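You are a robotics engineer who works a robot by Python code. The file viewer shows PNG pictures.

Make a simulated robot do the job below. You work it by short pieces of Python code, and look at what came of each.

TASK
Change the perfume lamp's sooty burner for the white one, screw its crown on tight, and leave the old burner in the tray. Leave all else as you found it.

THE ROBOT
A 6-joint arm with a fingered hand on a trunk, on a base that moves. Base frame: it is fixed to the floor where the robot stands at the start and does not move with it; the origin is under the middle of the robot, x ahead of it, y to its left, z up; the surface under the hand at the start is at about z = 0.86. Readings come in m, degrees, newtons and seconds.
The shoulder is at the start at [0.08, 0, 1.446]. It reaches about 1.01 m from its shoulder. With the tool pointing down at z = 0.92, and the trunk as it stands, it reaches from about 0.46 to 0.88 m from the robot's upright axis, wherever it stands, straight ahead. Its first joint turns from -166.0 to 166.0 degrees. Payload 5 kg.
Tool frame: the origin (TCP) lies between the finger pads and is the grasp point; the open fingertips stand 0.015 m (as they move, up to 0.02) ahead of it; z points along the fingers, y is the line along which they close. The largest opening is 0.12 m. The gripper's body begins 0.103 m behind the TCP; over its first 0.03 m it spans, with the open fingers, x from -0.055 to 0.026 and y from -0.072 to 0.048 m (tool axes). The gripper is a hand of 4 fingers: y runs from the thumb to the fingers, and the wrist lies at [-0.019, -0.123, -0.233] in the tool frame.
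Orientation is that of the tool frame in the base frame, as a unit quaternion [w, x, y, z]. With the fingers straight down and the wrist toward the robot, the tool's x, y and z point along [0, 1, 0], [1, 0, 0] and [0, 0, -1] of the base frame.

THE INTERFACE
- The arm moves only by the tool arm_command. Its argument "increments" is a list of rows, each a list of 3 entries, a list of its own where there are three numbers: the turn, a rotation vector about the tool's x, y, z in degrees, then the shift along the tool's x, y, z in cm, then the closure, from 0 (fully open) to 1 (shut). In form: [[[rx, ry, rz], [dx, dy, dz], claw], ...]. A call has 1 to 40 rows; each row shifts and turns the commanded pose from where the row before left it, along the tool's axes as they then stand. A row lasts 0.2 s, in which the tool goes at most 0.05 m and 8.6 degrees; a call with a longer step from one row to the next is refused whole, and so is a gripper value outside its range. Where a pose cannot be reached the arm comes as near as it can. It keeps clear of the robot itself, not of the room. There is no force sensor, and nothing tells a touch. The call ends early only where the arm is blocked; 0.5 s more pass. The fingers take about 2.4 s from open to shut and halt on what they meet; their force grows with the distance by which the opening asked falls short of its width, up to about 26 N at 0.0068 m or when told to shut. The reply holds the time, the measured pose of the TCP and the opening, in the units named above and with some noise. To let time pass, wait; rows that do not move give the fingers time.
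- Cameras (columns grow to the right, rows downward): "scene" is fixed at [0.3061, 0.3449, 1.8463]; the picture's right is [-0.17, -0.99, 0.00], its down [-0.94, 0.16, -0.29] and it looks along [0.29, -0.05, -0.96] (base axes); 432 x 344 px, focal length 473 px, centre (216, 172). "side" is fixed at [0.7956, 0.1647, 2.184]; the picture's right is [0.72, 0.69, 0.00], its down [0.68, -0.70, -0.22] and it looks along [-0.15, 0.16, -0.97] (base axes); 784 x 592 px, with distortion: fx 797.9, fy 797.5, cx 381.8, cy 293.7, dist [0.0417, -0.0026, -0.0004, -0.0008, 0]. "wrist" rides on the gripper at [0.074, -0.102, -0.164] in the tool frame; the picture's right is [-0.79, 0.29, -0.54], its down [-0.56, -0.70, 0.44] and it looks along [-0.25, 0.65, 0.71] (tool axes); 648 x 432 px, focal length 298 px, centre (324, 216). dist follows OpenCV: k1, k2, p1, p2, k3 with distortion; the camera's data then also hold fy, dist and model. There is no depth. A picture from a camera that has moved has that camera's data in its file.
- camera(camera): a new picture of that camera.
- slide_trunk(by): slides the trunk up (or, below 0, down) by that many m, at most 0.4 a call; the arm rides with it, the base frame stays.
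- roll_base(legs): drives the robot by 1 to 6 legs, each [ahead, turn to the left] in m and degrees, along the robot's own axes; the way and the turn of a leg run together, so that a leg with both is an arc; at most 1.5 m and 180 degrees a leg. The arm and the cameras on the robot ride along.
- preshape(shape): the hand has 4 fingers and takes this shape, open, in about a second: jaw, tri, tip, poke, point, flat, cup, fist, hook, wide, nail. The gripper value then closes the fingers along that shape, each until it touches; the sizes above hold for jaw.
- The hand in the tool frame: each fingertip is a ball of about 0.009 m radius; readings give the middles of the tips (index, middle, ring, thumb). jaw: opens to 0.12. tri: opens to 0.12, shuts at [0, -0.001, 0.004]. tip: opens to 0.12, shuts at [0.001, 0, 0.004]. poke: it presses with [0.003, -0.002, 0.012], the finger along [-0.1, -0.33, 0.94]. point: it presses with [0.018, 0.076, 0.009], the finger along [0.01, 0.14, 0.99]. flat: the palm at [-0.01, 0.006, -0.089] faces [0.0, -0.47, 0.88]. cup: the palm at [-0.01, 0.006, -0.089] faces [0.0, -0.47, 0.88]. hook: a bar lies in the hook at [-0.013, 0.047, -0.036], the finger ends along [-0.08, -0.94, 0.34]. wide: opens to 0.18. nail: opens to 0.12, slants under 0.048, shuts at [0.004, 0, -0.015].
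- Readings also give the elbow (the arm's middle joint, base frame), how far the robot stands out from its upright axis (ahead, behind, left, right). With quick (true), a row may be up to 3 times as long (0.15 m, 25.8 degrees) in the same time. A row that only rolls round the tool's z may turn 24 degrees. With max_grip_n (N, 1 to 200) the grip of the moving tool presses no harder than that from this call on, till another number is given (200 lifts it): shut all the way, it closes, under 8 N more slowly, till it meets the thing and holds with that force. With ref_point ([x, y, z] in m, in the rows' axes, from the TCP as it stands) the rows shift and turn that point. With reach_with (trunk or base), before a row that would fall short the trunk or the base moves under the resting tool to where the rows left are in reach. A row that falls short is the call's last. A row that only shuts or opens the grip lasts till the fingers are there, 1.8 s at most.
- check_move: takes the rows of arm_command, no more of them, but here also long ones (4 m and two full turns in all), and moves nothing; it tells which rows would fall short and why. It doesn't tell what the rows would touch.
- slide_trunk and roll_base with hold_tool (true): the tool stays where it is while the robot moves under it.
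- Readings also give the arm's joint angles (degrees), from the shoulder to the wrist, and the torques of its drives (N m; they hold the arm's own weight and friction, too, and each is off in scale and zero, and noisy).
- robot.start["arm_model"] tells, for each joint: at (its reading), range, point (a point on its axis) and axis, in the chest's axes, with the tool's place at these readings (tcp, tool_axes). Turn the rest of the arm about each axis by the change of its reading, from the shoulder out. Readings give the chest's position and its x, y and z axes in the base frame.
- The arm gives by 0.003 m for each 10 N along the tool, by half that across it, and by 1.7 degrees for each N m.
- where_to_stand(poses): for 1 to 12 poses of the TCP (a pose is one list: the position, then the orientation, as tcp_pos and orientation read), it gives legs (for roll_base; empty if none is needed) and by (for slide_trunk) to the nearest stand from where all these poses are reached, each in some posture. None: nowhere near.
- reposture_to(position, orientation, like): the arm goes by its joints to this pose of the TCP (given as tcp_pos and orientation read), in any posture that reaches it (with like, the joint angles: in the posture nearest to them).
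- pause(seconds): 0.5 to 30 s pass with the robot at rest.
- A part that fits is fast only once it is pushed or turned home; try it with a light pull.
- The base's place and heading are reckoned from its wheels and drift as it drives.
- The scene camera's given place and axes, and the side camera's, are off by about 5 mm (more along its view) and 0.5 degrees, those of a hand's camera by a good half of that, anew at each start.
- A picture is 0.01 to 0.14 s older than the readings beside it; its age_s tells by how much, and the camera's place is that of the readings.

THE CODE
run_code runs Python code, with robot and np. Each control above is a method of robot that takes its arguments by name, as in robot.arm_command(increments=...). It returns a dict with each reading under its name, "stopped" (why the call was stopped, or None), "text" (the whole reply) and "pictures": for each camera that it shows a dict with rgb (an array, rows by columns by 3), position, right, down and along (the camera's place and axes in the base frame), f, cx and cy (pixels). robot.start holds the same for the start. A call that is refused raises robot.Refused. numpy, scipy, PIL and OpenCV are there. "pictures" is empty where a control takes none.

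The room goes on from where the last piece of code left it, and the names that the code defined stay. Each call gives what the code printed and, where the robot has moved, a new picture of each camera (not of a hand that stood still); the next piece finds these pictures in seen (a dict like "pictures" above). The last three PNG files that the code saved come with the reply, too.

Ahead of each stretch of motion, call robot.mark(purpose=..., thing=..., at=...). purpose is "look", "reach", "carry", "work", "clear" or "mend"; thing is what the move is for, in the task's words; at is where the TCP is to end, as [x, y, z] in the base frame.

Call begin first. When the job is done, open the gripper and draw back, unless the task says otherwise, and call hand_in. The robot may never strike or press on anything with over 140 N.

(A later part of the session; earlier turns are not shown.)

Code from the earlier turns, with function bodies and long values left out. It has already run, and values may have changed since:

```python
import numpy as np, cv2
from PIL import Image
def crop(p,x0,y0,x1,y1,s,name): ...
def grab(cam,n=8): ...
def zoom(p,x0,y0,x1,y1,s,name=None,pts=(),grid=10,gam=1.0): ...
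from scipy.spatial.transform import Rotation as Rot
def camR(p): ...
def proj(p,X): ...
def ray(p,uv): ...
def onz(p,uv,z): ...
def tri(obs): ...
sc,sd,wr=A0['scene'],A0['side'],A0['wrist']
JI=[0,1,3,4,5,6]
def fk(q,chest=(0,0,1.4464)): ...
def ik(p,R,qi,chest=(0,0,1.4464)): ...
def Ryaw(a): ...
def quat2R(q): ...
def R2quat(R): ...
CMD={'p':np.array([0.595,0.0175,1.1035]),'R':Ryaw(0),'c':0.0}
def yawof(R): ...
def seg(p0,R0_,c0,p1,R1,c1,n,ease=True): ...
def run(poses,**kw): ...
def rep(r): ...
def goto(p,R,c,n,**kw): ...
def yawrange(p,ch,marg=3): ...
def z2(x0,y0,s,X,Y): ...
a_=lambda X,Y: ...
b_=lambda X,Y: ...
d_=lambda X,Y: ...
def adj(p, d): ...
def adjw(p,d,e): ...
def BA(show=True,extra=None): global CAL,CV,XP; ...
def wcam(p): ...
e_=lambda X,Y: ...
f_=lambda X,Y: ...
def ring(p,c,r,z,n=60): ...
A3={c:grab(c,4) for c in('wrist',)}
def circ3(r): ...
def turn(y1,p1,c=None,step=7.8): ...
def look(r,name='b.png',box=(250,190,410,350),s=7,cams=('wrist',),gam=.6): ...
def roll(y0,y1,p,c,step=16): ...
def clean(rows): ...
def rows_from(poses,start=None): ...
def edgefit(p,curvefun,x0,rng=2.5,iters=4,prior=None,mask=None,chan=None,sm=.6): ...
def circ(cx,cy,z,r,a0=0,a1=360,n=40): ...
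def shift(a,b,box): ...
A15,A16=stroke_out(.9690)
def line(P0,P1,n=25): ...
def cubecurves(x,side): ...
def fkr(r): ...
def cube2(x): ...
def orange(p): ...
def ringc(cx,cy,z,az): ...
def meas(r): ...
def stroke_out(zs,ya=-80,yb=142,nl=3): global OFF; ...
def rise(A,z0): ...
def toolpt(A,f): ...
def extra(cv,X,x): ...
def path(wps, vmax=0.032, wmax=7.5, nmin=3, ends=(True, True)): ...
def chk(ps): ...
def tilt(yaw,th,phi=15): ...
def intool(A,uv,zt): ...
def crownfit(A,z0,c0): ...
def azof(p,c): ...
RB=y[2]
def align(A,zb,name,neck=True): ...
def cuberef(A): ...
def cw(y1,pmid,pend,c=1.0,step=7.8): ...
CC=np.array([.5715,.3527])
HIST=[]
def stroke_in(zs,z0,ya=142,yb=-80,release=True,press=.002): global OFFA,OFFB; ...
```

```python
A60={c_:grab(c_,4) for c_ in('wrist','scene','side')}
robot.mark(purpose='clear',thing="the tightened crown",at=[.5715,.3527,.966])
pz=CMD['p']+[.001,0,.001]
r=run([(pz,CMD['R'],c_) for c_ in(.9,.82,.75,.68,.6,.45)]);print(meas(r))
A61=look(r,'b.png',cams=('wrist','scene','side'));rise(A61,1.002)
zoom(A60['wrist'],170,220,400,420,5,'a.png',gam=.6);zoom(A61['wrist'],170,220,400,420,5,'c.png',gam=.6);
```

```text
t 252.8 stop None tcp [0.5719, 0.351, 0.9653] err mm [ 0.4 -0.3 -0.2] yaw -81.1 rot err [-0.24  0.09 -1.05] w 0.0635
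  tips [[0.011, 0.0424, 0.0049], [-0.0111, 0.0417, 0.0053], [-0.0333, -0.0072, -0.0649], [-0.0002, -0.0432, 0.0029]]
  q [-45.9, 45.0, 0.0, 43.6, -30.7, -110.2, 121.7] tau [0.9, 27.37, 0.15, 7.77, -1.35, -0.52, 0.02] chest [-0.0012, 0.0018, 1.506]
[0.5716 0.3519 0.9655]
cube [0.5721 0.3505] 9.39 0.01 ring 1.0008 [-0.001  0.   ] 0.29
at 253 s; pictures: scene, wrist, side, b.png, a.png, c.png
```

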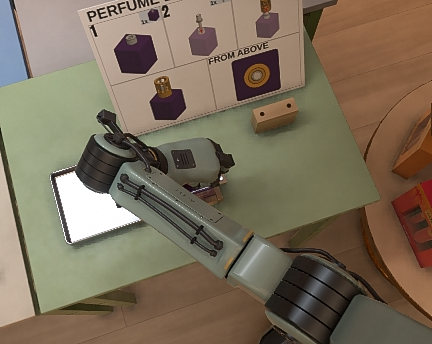

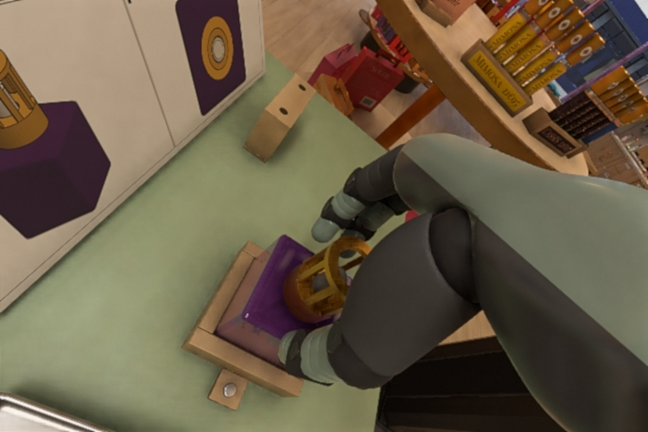

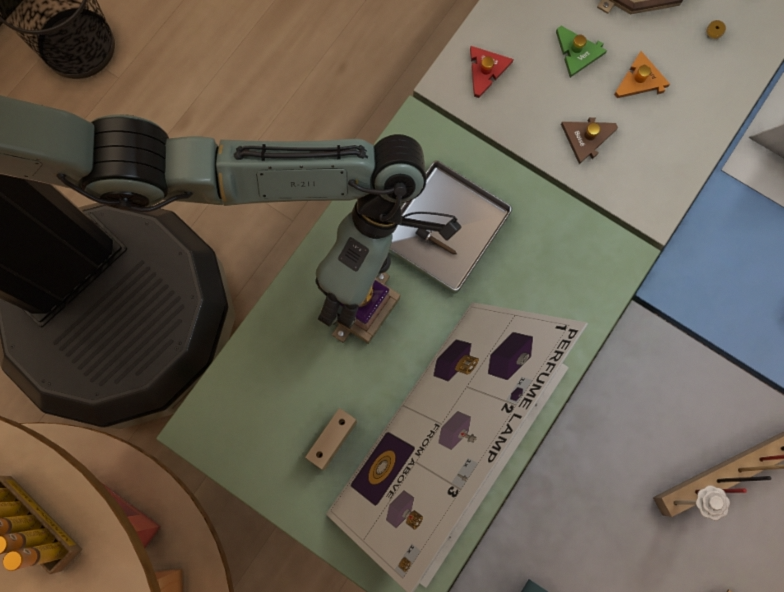

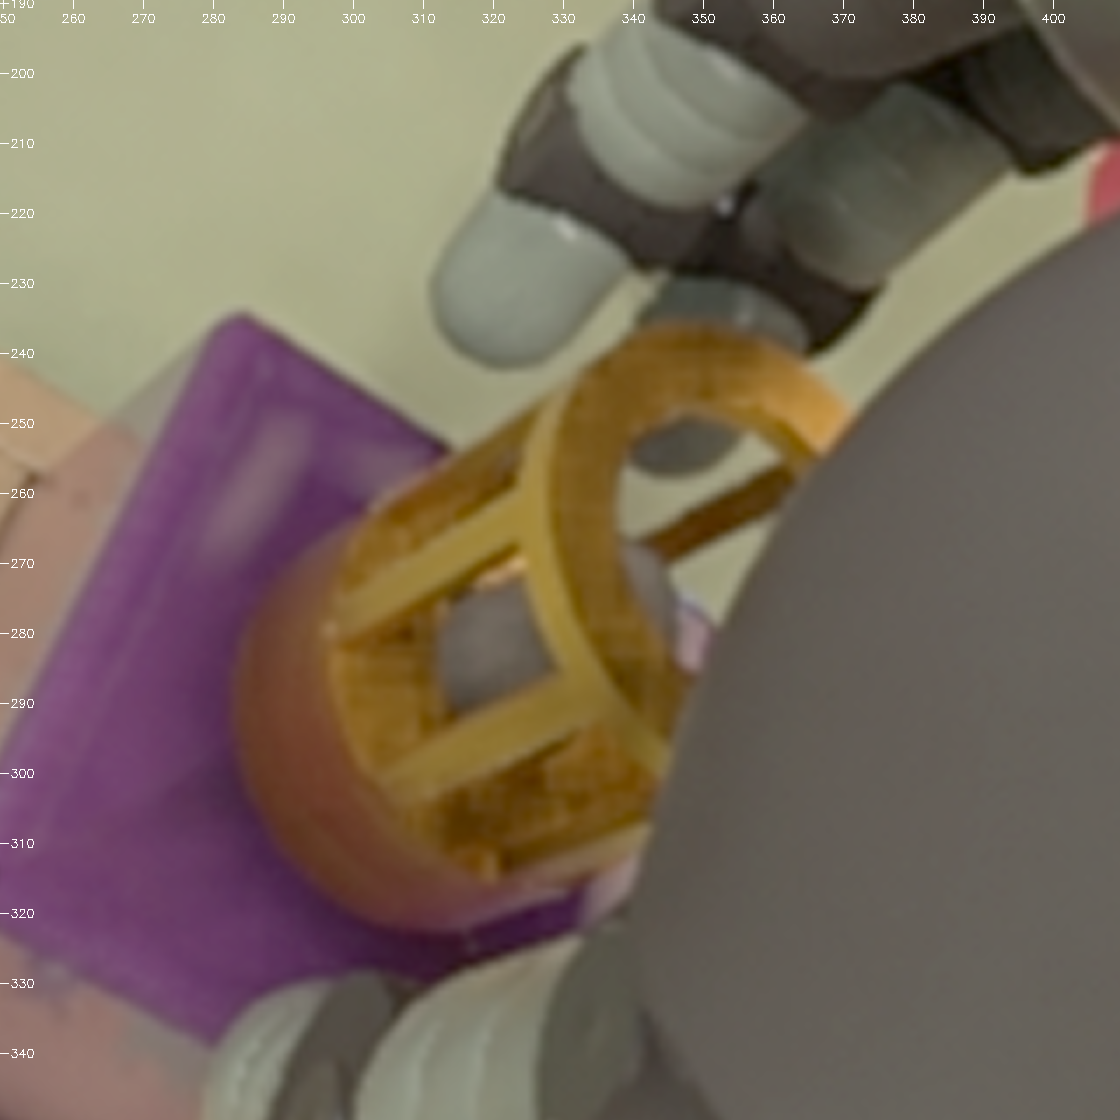

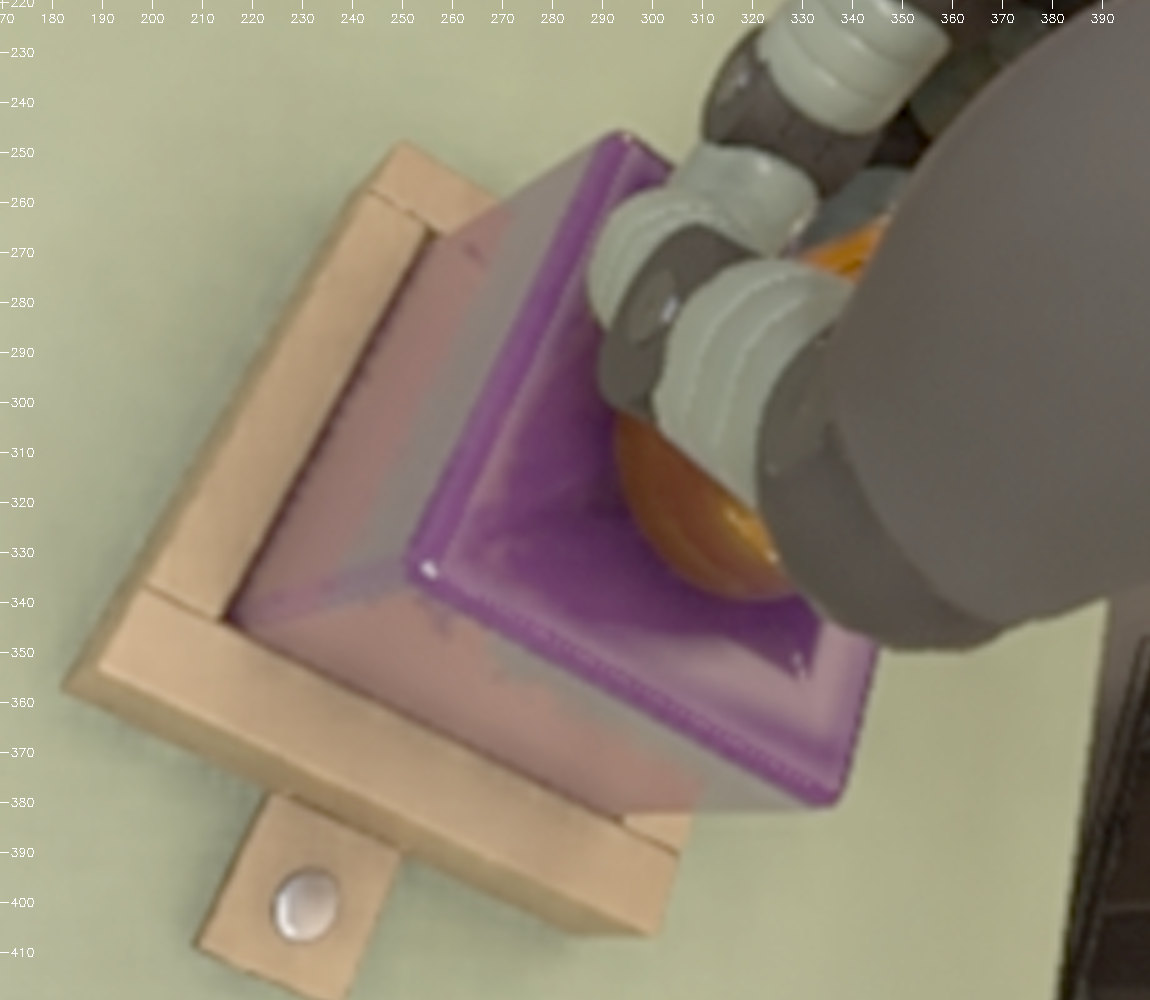

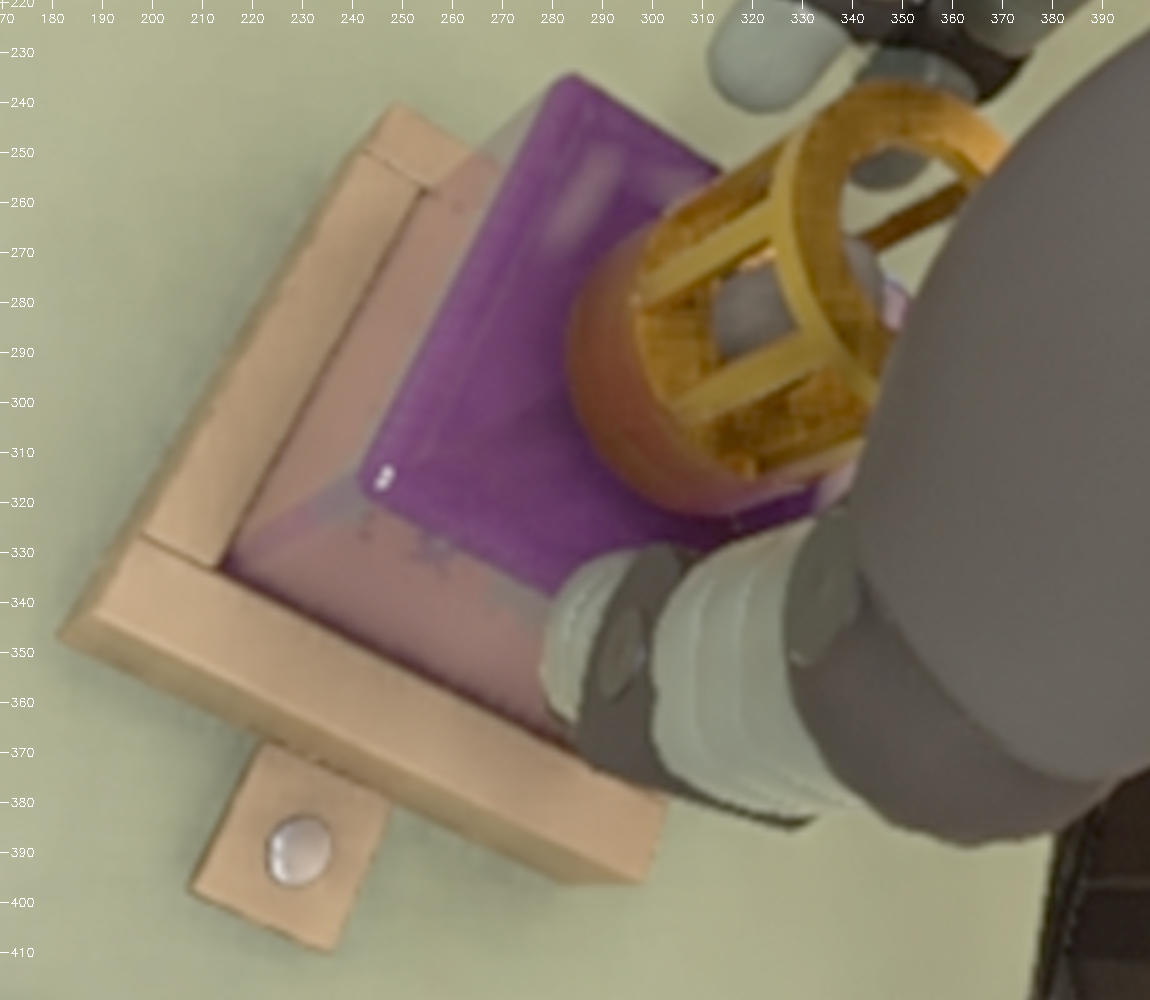

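```python
def jac(q):
    p0,R0_,_=fk(q);J=[]
    for i in JI:
        q2=q.copy();q2[i]+=.01;p,R,_=fk(q2);J.append(np.r_[p-p0,Rot.from_matrix(R@R0_.T).as_rotvec()]/np.radians(.01))
    return np.array(J).T
def wrench(r,tau0):
    q=np.array(r['joint angles']);d=(np.array(r['joint torques'])-tau0)[JI];J=jac(q)
    s=np.array([.5,.7,.5,.15,.15,.06]);P_=np.diag([20,20,20,1,1,1.])**2;H=J.T
    K=P_@H.T@np.linalg.inv(H@P_@H.T+np.diag(s**2));return K@d,np.sqrt(np.diag(P_-K@H@P_))
free=np.mean([h[2]['r']['joint torques'] for h in HIST if h[2]],0);print(free)
for h in HIST:print(*wrench(h[1]['r'],free))
Image.fromarray(np.hstack([zoom(A['wrist'],278,228,372,325,6,gam=.6) for A in(A3,HIST[-2][2],A61)])).save('a.png')
def barangle(A,zf):
    p=wcam(A['wrist']);t=np.array(A['r']['tcp_pos']);az=azof(p,t)
    y,e,tg,uv=edgefit(p,lambda y:circ(y[0],y[1],zf-.0165,RB,az-60,az+75,50),[.5715,.352],rng=4)
    return y,az,p
tiles=[]
for A,dz in((A3,0),(HIST[-3][2],.002),(HIST[-2][2],.001),(A61,0)):
    y,az,p=barangle(A,.9655+dz);an=np.radians(np.arange(60,200,.25));zz=np.linspace(1.005+dz,.945+dz,200)
    X=np.stack(np.broadcast_arrays(y[0]+.0198*np.cos(an)[None],y[1]+.0198*np.sin(an)[None],zz[:,None]),-1)
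    an_=an-np.radians(130-az if False else 0);uv=proj(p,X.reshape(-1,3)).reshape(200,-1,2).astype(np.float32)
    an=np.radians(np.arange(-10,190,.25));X=np.stack(np.broadcast_arrays(y[0]+.0198*np.cos(an)[None],y[1]+.0198*np.sin(an)[None],zz[:,None]),-1);uv=proj(p,X.reshape(-1,3)).reshape(200,-1,2).astype(np.float32)
    im=cv2.remap((255*(p['rgb']/255.)**.6).astype(np.uint8),uv[...,0],uv[...,1],cv2.INTER_CUBIC)
    for a in range(0,190,10):cv2.putText(im,str(a),((a+10)*4-8,12),0,.35,(255,255,255),1);cv2.line(im,((a+10)*4,15),((a+10)*4,25),(255,255,255),1)
    tiles.append(im);print(y,az)
Image.fromarray(np.vstack(tiles)).save('b.png')
```

```text
[ 1.172 27.164 -0.194  7.986 -1.276 -0.562  0.042]
[ 4.5914  3.4843 -5.302   0.1932  0.037   0.0129] [2.1451 2.1984 1.3746 0.6328 0.4616 0.3375]
[ 4.9181  3.7885 -6.0861 -0.0153  0.1084 -0.0432] [2.1492 2.2092 1.3892 0.6371 0.4588 0.3436]
[ 4.9489  4.5769 -2.5169 -0.0771  0.0825 -0.1325] [2.1562 2.2235 1.3996 0.6422 0.4608 0.3435]
[ 3.729   1.9177 -4.3323 -0.2683  0.052  -0.1019] [2.1561 2.2163 1.3949 0.6397 0.462  0.3411]
[ 1.2239  0.0507 -2.9737  0.0011  0.2217 -0.103 ] [2.1638 2.2248 1.4056 0.6437 0.464  0.3415]
[-11.3523   7.9636   0.5654   0.2943  -0.0594   0.0088] [2.1711 2.2047 1.4002 0.6382 0.4634 0.3457]
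[0.5696 0.352 ] 93.54533277069362
[0.5711 0.3537] 62.46131345499389
[0.5699 0.3535] 63.50435647342758
[0.571  0.3523] 61.78430108679943
at 253 s; pictures: a.png, b.png
```

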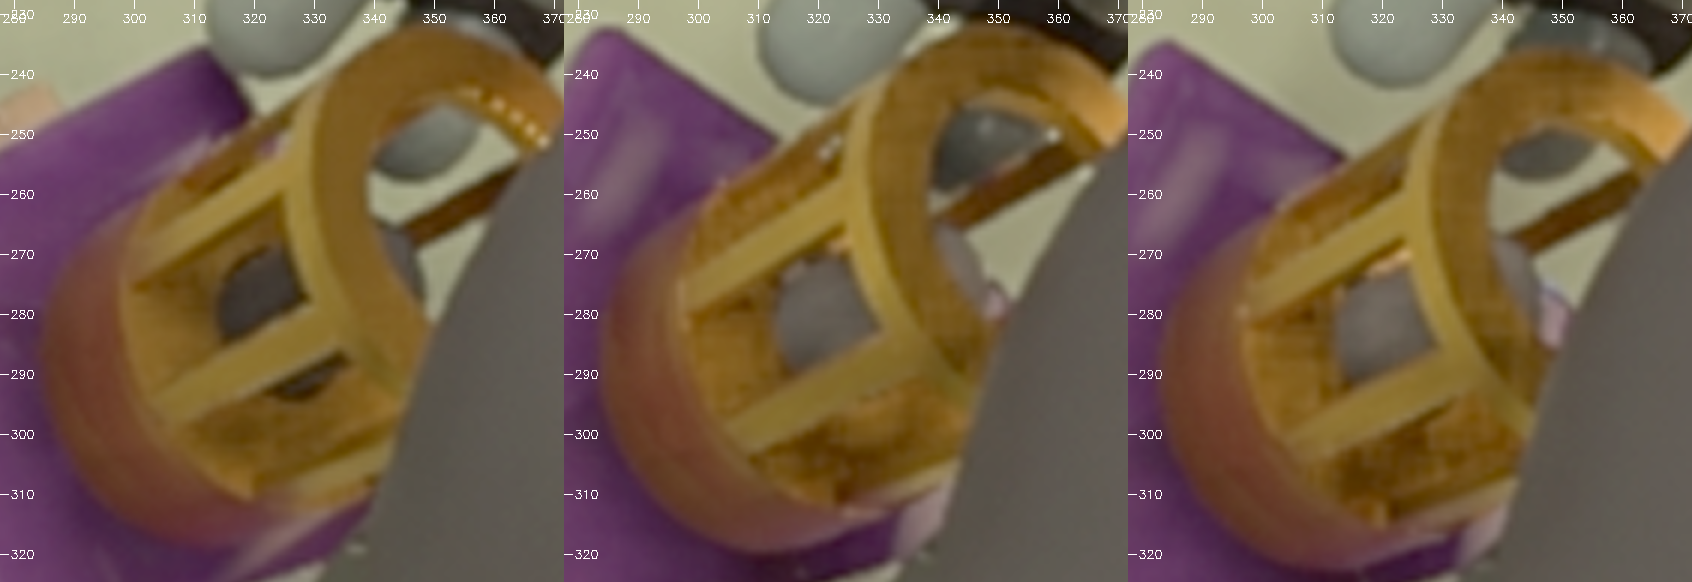

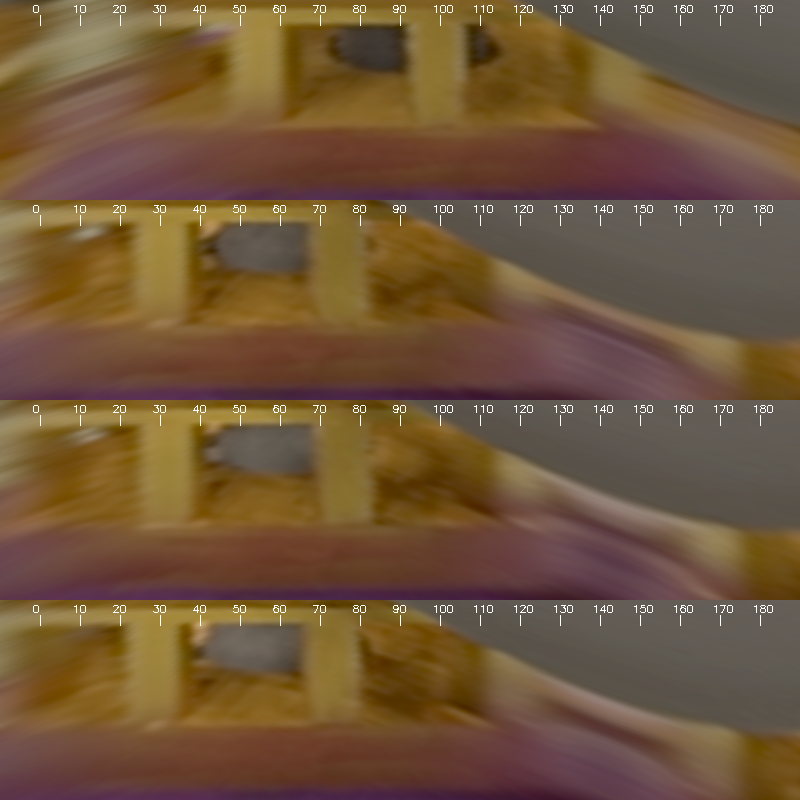

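```python
robot.mark(purpose='work',thing="check that the crown is screwed tight",at=[.5715,.3527,.9635])
pz=np.array([.5712,.3522,.9638])
ps=seg(CMD['p'],CMD['R'],.45,pz,Ryaw(-50),.52,5)
r=run(ps);e=CC-meas(r)[:2];print(meas(r))
B0={'wrist':grab('wrist',4),'r':r}
pz2=pz+np.r_[.7*e,.5*(.9635-meas(r)[2])]
r=run([(pz2,CMD['R'],.62),(pz2,CMD['R'],1.0)]);print(meas(r),circ3(r))
B1={'wrist':grab('wrist',4),'r':r}
r=run([(pz2,Ryaw(y_),1.) for y_ in(-53,-57,-60)]);print(meas(r),circ3(r),*wrench(r,np.array(B1['r']['joint torques'])))
B2={'wrist':grab('wrist',4),'r':r}
Image.fromarray(np.hstack([zoom(A['wrist'],270,225,380,335,5.5,gam=.6) for A in(B0,B1,B2)])).save('a.png')
def unwrap(A,dz=0,c0=(.5715,.352)):
    p=wcam(A['wrist']);t=np.array(A['r']['tcp_pos']);az=azof(p,t)
    y,e,tg,uv=edgefit(p,lambda y:circ(y[0],y[1],.949+dz,RB,az-70,az+25,50),list(c0),rng=4)
    zz=np.linspace(1.005+dz,.945+dz,160)
    an=np.radians(np.arange(-10,190,.2));X=np.stack(np.broadcast_arrays(y[0]+.0198*np.cos(an)[None],y[1]+.0198*np.sin(an)[None],zz[:,None]),-1);uv=proj(p,X.reshape(-1,3)).reshape(160,-1,2).astype(np.float32)
    im=cv2.remap((255*(p['rgb']/255.)**.6).astype(np.uint8),uv[...,0],uv[...,1],cv2.INTER_CUBIC)
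    for a in range(0,190,10):cv2.putText(im,str(a),((a+10)*5-8,12),0,.35,(255,255,255),1);cv2.line(im,((a+10)*5,15),((a+10)*5,25),(255,255,255),1)
    print(y);return im
Image.fromarray(np.vstack([unwrap(A) for A in(A3,B0,B1,B2)])).save('b.png')
```

```text
t 254.3 stop None tcp [0.5724, 0.3522, 0.9641] err mm [1.2 0.  0.3] yaw -51.0 rot err [ 0.11  0.04 -0.99] w 0.0565
  tips [[0.012, 0.0375, 0.0052], [-0.0104, 0.0382, 0.0047], [-0.0333, -0.0072, -0.0649], [0.0002, -0.0393, 0.0029]]
  q [-47.5, 32.1, 0.0, 67.0, -37.5, -102.3, 91.2] tau [1.17, 25.21, 0.15, 9.46, -1.42, 0.24, 0.08] chest [-0.0007, 0.0002, 1.5074]
[0.5717 0.3525 0.9649]
t 255.8 stop None tcp [0.5718, 0.354, 0.9646] err mm [0.7 1.7 1.5] yaw -51.0 rot err [ 0.15 -0.07 -0.99] w 0.0337
  tips [[0.0109, 0.0238, 0.0043], [-0.012, 0.0245, 0.003], [-0.0321, -0.0067, -0.0727], [-0.0007, -0.0251, 0.0031]]
  q [-47.5, 32.2, 0.0, 66.7, -37.5, -102.1, 91.5] tau [2.92, 23.31, -0.36, 9.19, -2.07, 0.03, 0.04] chest [-0.0007, 0.0005, 1.5074]
[0.5717 0.3539 0.9648] (array([-0.0013,  0.0009]), np.float64(0.02596525505024494), array([0.5714, 0.3525, 0.9606]))
t 256.9 stop None tcp [0.5735, 0.3545, 0.9635] err mm [2.4 2.2 0.4] yaw -60.7 rot err [ 0.01 -0.47 -0.68] w 0.0324
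  tips [[0.0104, 0.0224, 0.004], [-0.0117, 0.0256, 0.0039], [-0.0329, -0.005, -0.0767], [-0.0037, -0.0242, 0.002]]
  q [-47.5, 36.0, 0.0, 60.1, -36.7, -105.3, 101.2] tau [2.66, 23.09, -0.23, 7.08, -1.62, -1.45, 0.08] chest [0.0012, 0.001, 1.5058]
[0.5741 0.3551 0.964 ] (array([-0.0039,  0.0013]), np.float64(0.02550571898584945), array([0.5707, 0.3514, 0.9595])) [-0.2323  2.6819 -0.8283 -1.1244  1.0143 -1.1409] [1.8997 1.9982 1.2655 0.5497 0.3925 0.3309]
[0.5693 0.3521]
[0.5709 0.3525]
[0.5722 0.3519]
[0.5721 0.3512]
at 257 s; pictures: scene, wrist, side, a.png, b.png
```

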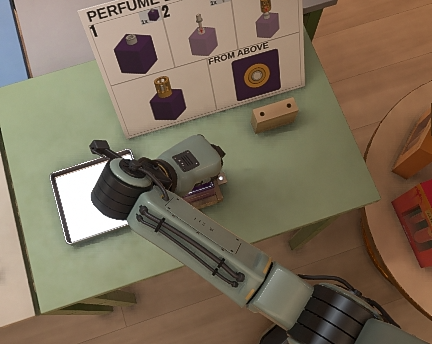

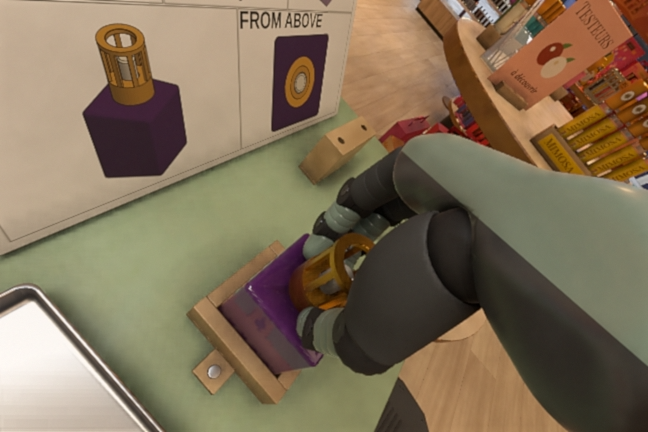

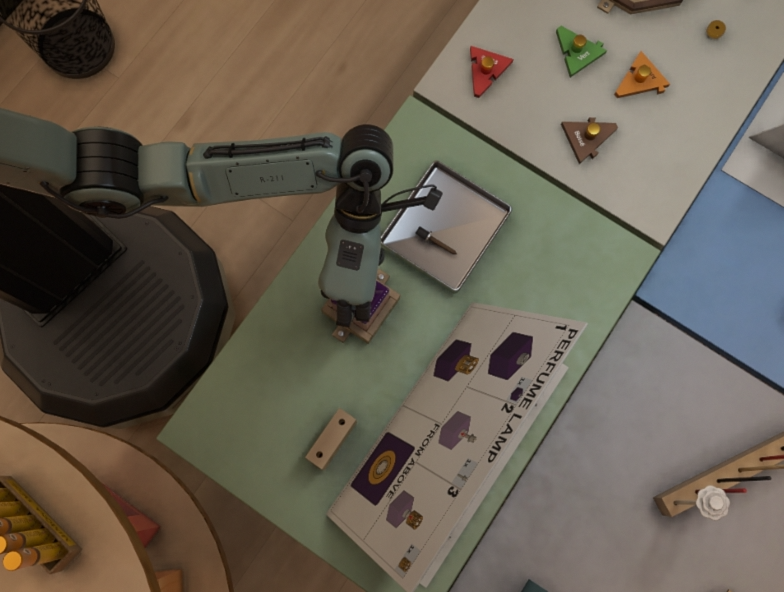

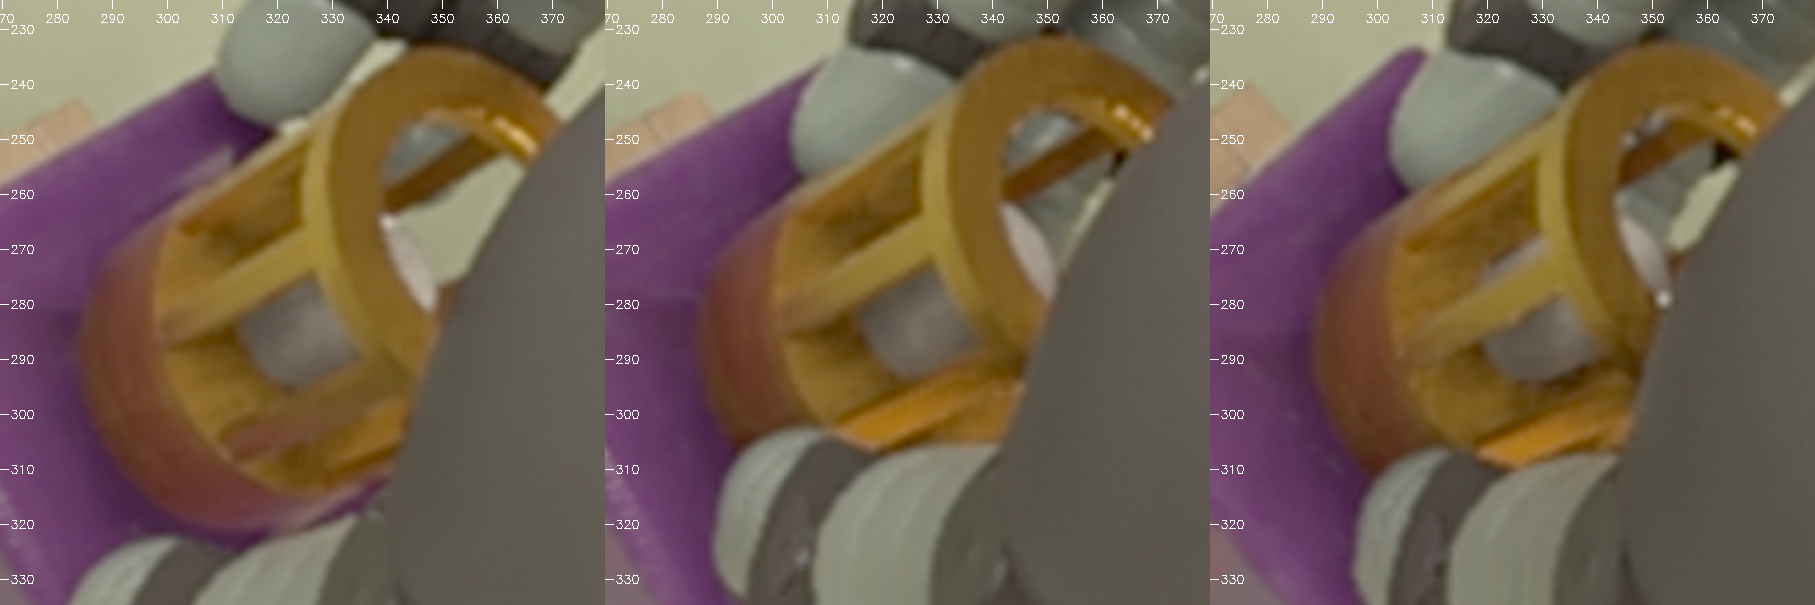

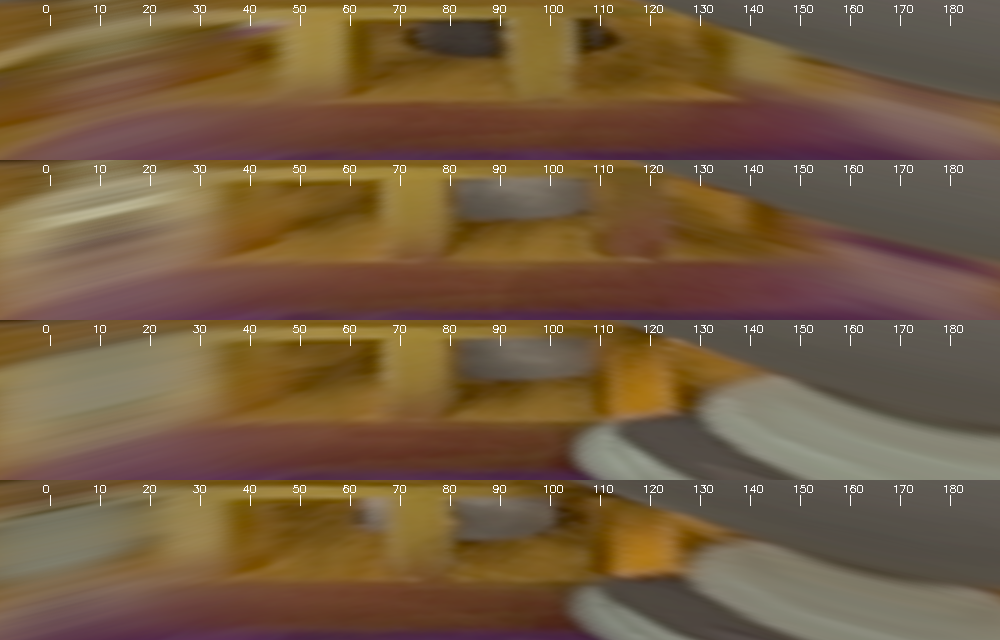

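```python
print(*wrench(B2['r'],np.array([1.1,25.6,0,8.7,-1.43,-.04,.04])))
robot.mark(purpose='clear',thing="the finished perfume lamp",at=[.53,.22,1.09])
pz=CMD['p']+[0,0,.001]
r=run([(pz,CMD['R'],.42)]);print(meas(r))
B3={'wrist':grab('wrist',4),'r':r}
x,y=pz[:2]
ps=path([([x,y,1.0],-56,.38),([x,y-.003,1.04],-48,.3),([.56,.30,1.08],-30,.15),([.555,.17,1.11],-5,0.0)],vmax=.034)
chk(ps);r=run(ps);print(r['text'])
F={c_:grab(c_,8) for c_ in('wrist','scene','side')};F['r']=r
Image.fromarray(np.vstack([unwrap(A) for A in(B0,B3)])).save('a.png')
Image.fromarray(np.hstack([zoom(sd,315,255,405,350,8),zoom(F['side'],315,255,405,350,8)])).save('b.png')
Image.fromarray(np.hstack([zoom(sc,40,85,310,255,3.4),zoom(F['scene'],40,85,310,255,3.4)])).save('c.png')
```

```text
[-1.471  -3.3088 -0.8498 -0.2183  0.2801 -0.4392] [1.8997 1.9982 1.2655 0.5497 0.3925 0.3309]
t 258.5 stop None tcp [0.5723, 0.3526, 0.9649] err mm [1.2 0.3 0.8] yaw -61.0 rot err [ 0.19  0.17 -1.04] w 0.0693
  tips [[0.0107, 0.043, 0.005], [-0.0112, 0.0442, 0.0052], [-0.0329, -0.0077, -0.0663], [0.0003, -0.0452, 0.0035]]
  q [-47.3, 36.0, 0.0, 60.1, -36.3, -105.8, 101.2] tau [1.08, 25.72, -0.12, 8.75, -1.49, -0.01, 0.0] chest [-0.0004, -0.0003, 1.5055]
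[0.5719 0.3525 0.9641]
t 260.9 stop None tcp [0.5555, 0.1704, 1.1102] err mm [0.5 0.4 0.2] yaw -6.1 rot err [ 0.08  0.08 -1.08] w 0.118
  tips [[0.0119, 0.0673, 0.0046], [-0.0106, 0.0689, 0.0053], [-0.0329, -0.0077, -0.0663], [-0.0006, -0.069, 0.0026]]
  q [-25.0, 13.1, 0.0, 124.6, -18.7, -104.2, 21.1] tau [0.67, 15.68, -0.19, 8.04, -0.59, 1.63, 0.02] chest [-0.0004, -0.0004, 1.5055]
clock: 260.9
tcp_pos: [0.5555, 0.1704, 1.1102]
orientation: [-0.001, 0.744, 0.669, 0.0]
gripper_width: 0.118
shape: tri
fingertips: [[0.0119, 0.0673, 0.0046], [-0.0106, 0.0689, 0.0053], [-0.0329, -0.0077, -0.0663], [-0.0006, -0.069, 0.0026]]
joint angles: [-25.0, 13.1, 0.0, 124.6, -18.7, -104.2, 21.1]
joint torques: [0.67, 15.68, -0.19, 8.04, -0.59, 1.63, 0.02]
elbow: [0.1966, 0.0552, 1.1201]
joints allow a turn about the tool's z of: [30.0, -80.0]
trunk travel left (down, up): [-0.785, 0.055]
robot x, y, heading: [-0.001, -0.0014, 0.1]
stands out: [0.646, 0.296, 0.338, 0.338]
chest position: [-0.0004, -0.0004, 1.5055]
chest axes: [[1.0, 0.0001, -0.0001], [-0.0001, 1.0, 0.0], [0.0001, 0.0, 1.0]]
[0.5709 0.3525]
[0.5713 0.3512]
at 261 s; pictures: scene, wrist, side, a.png, b.png, c.png
```

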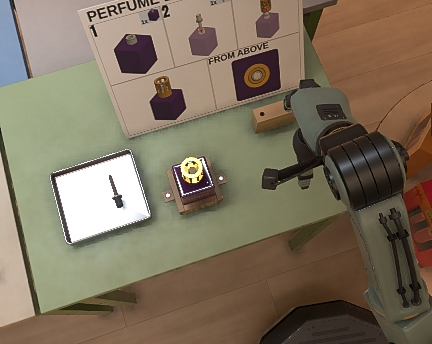

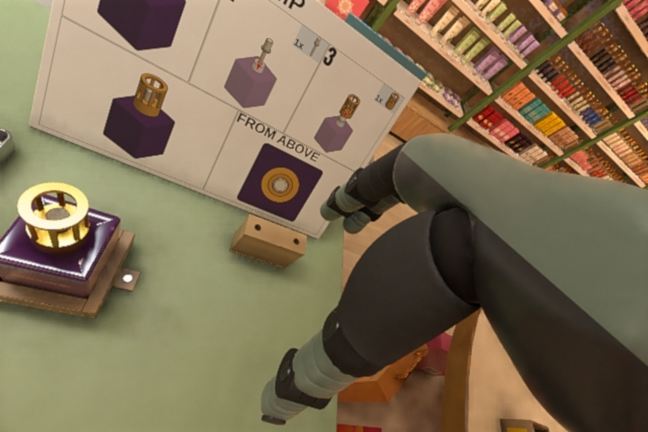

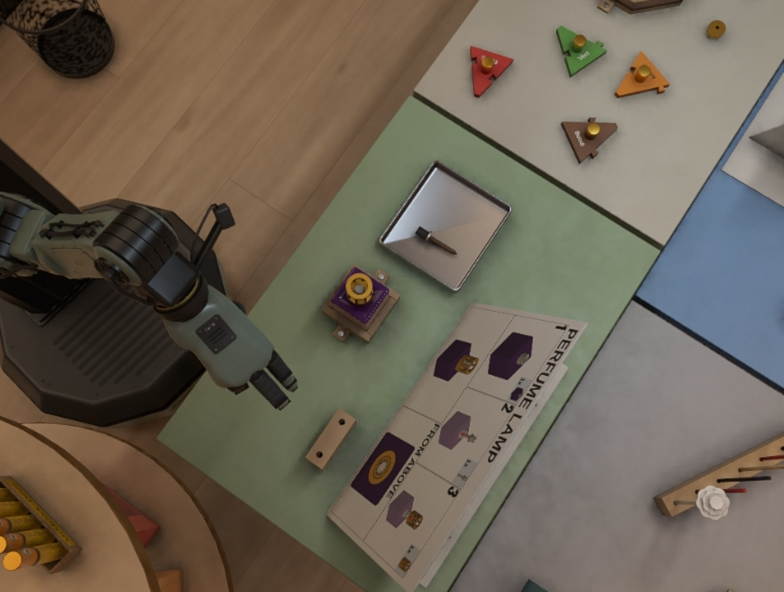

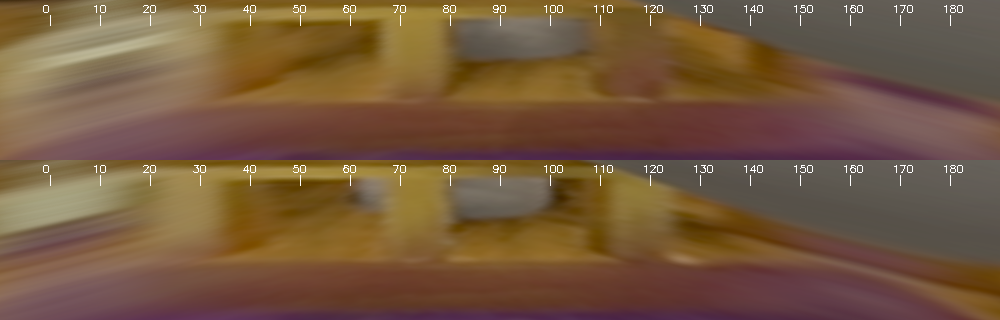

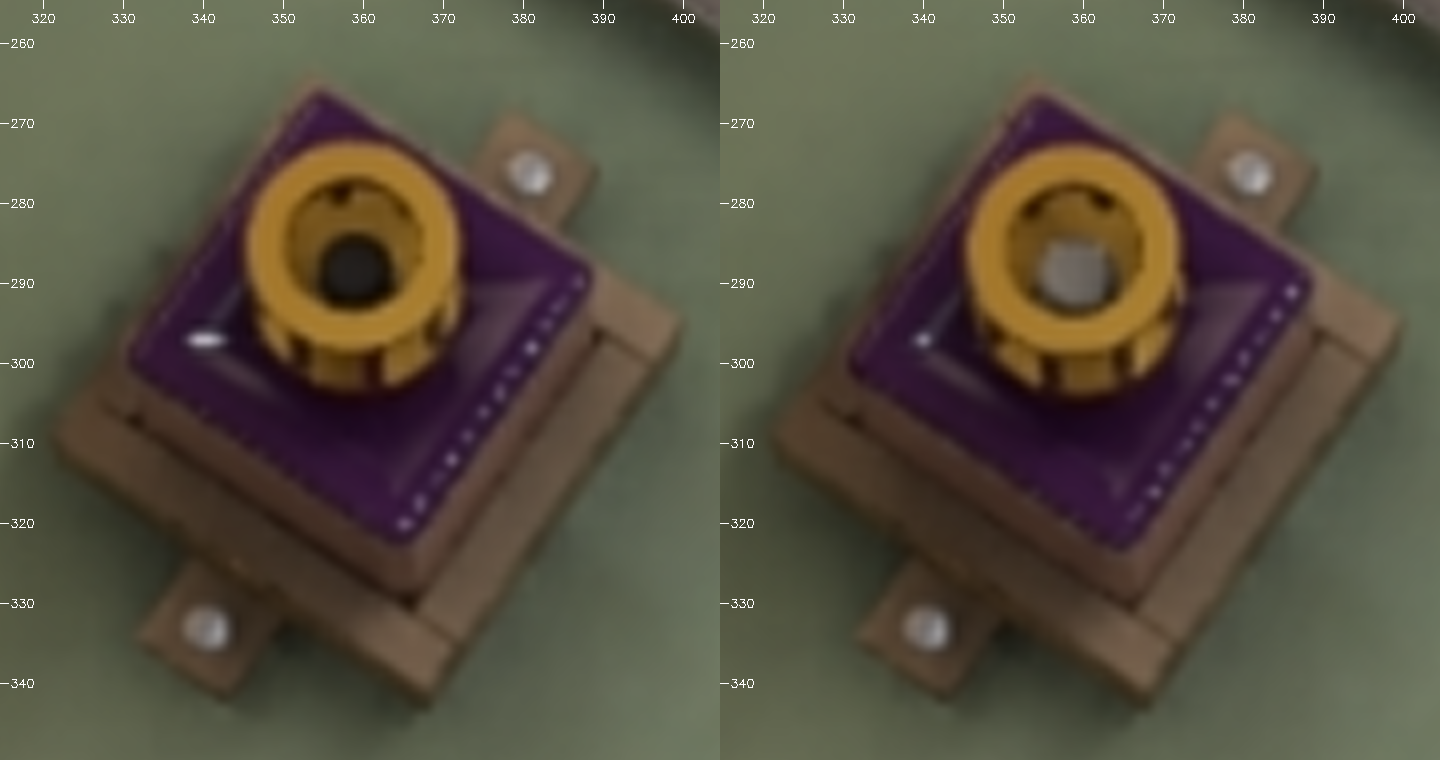

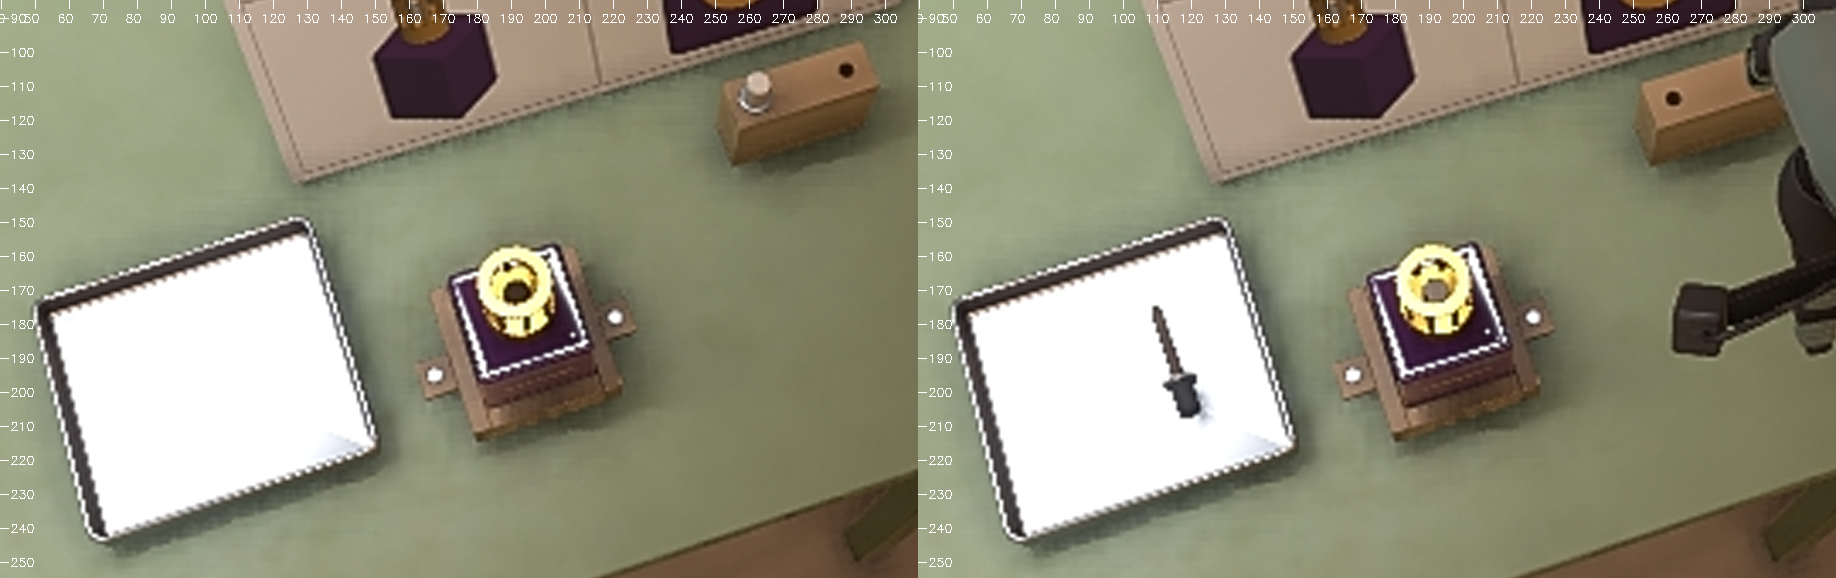

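Request:
hand_in()

```text
Handed in.
```

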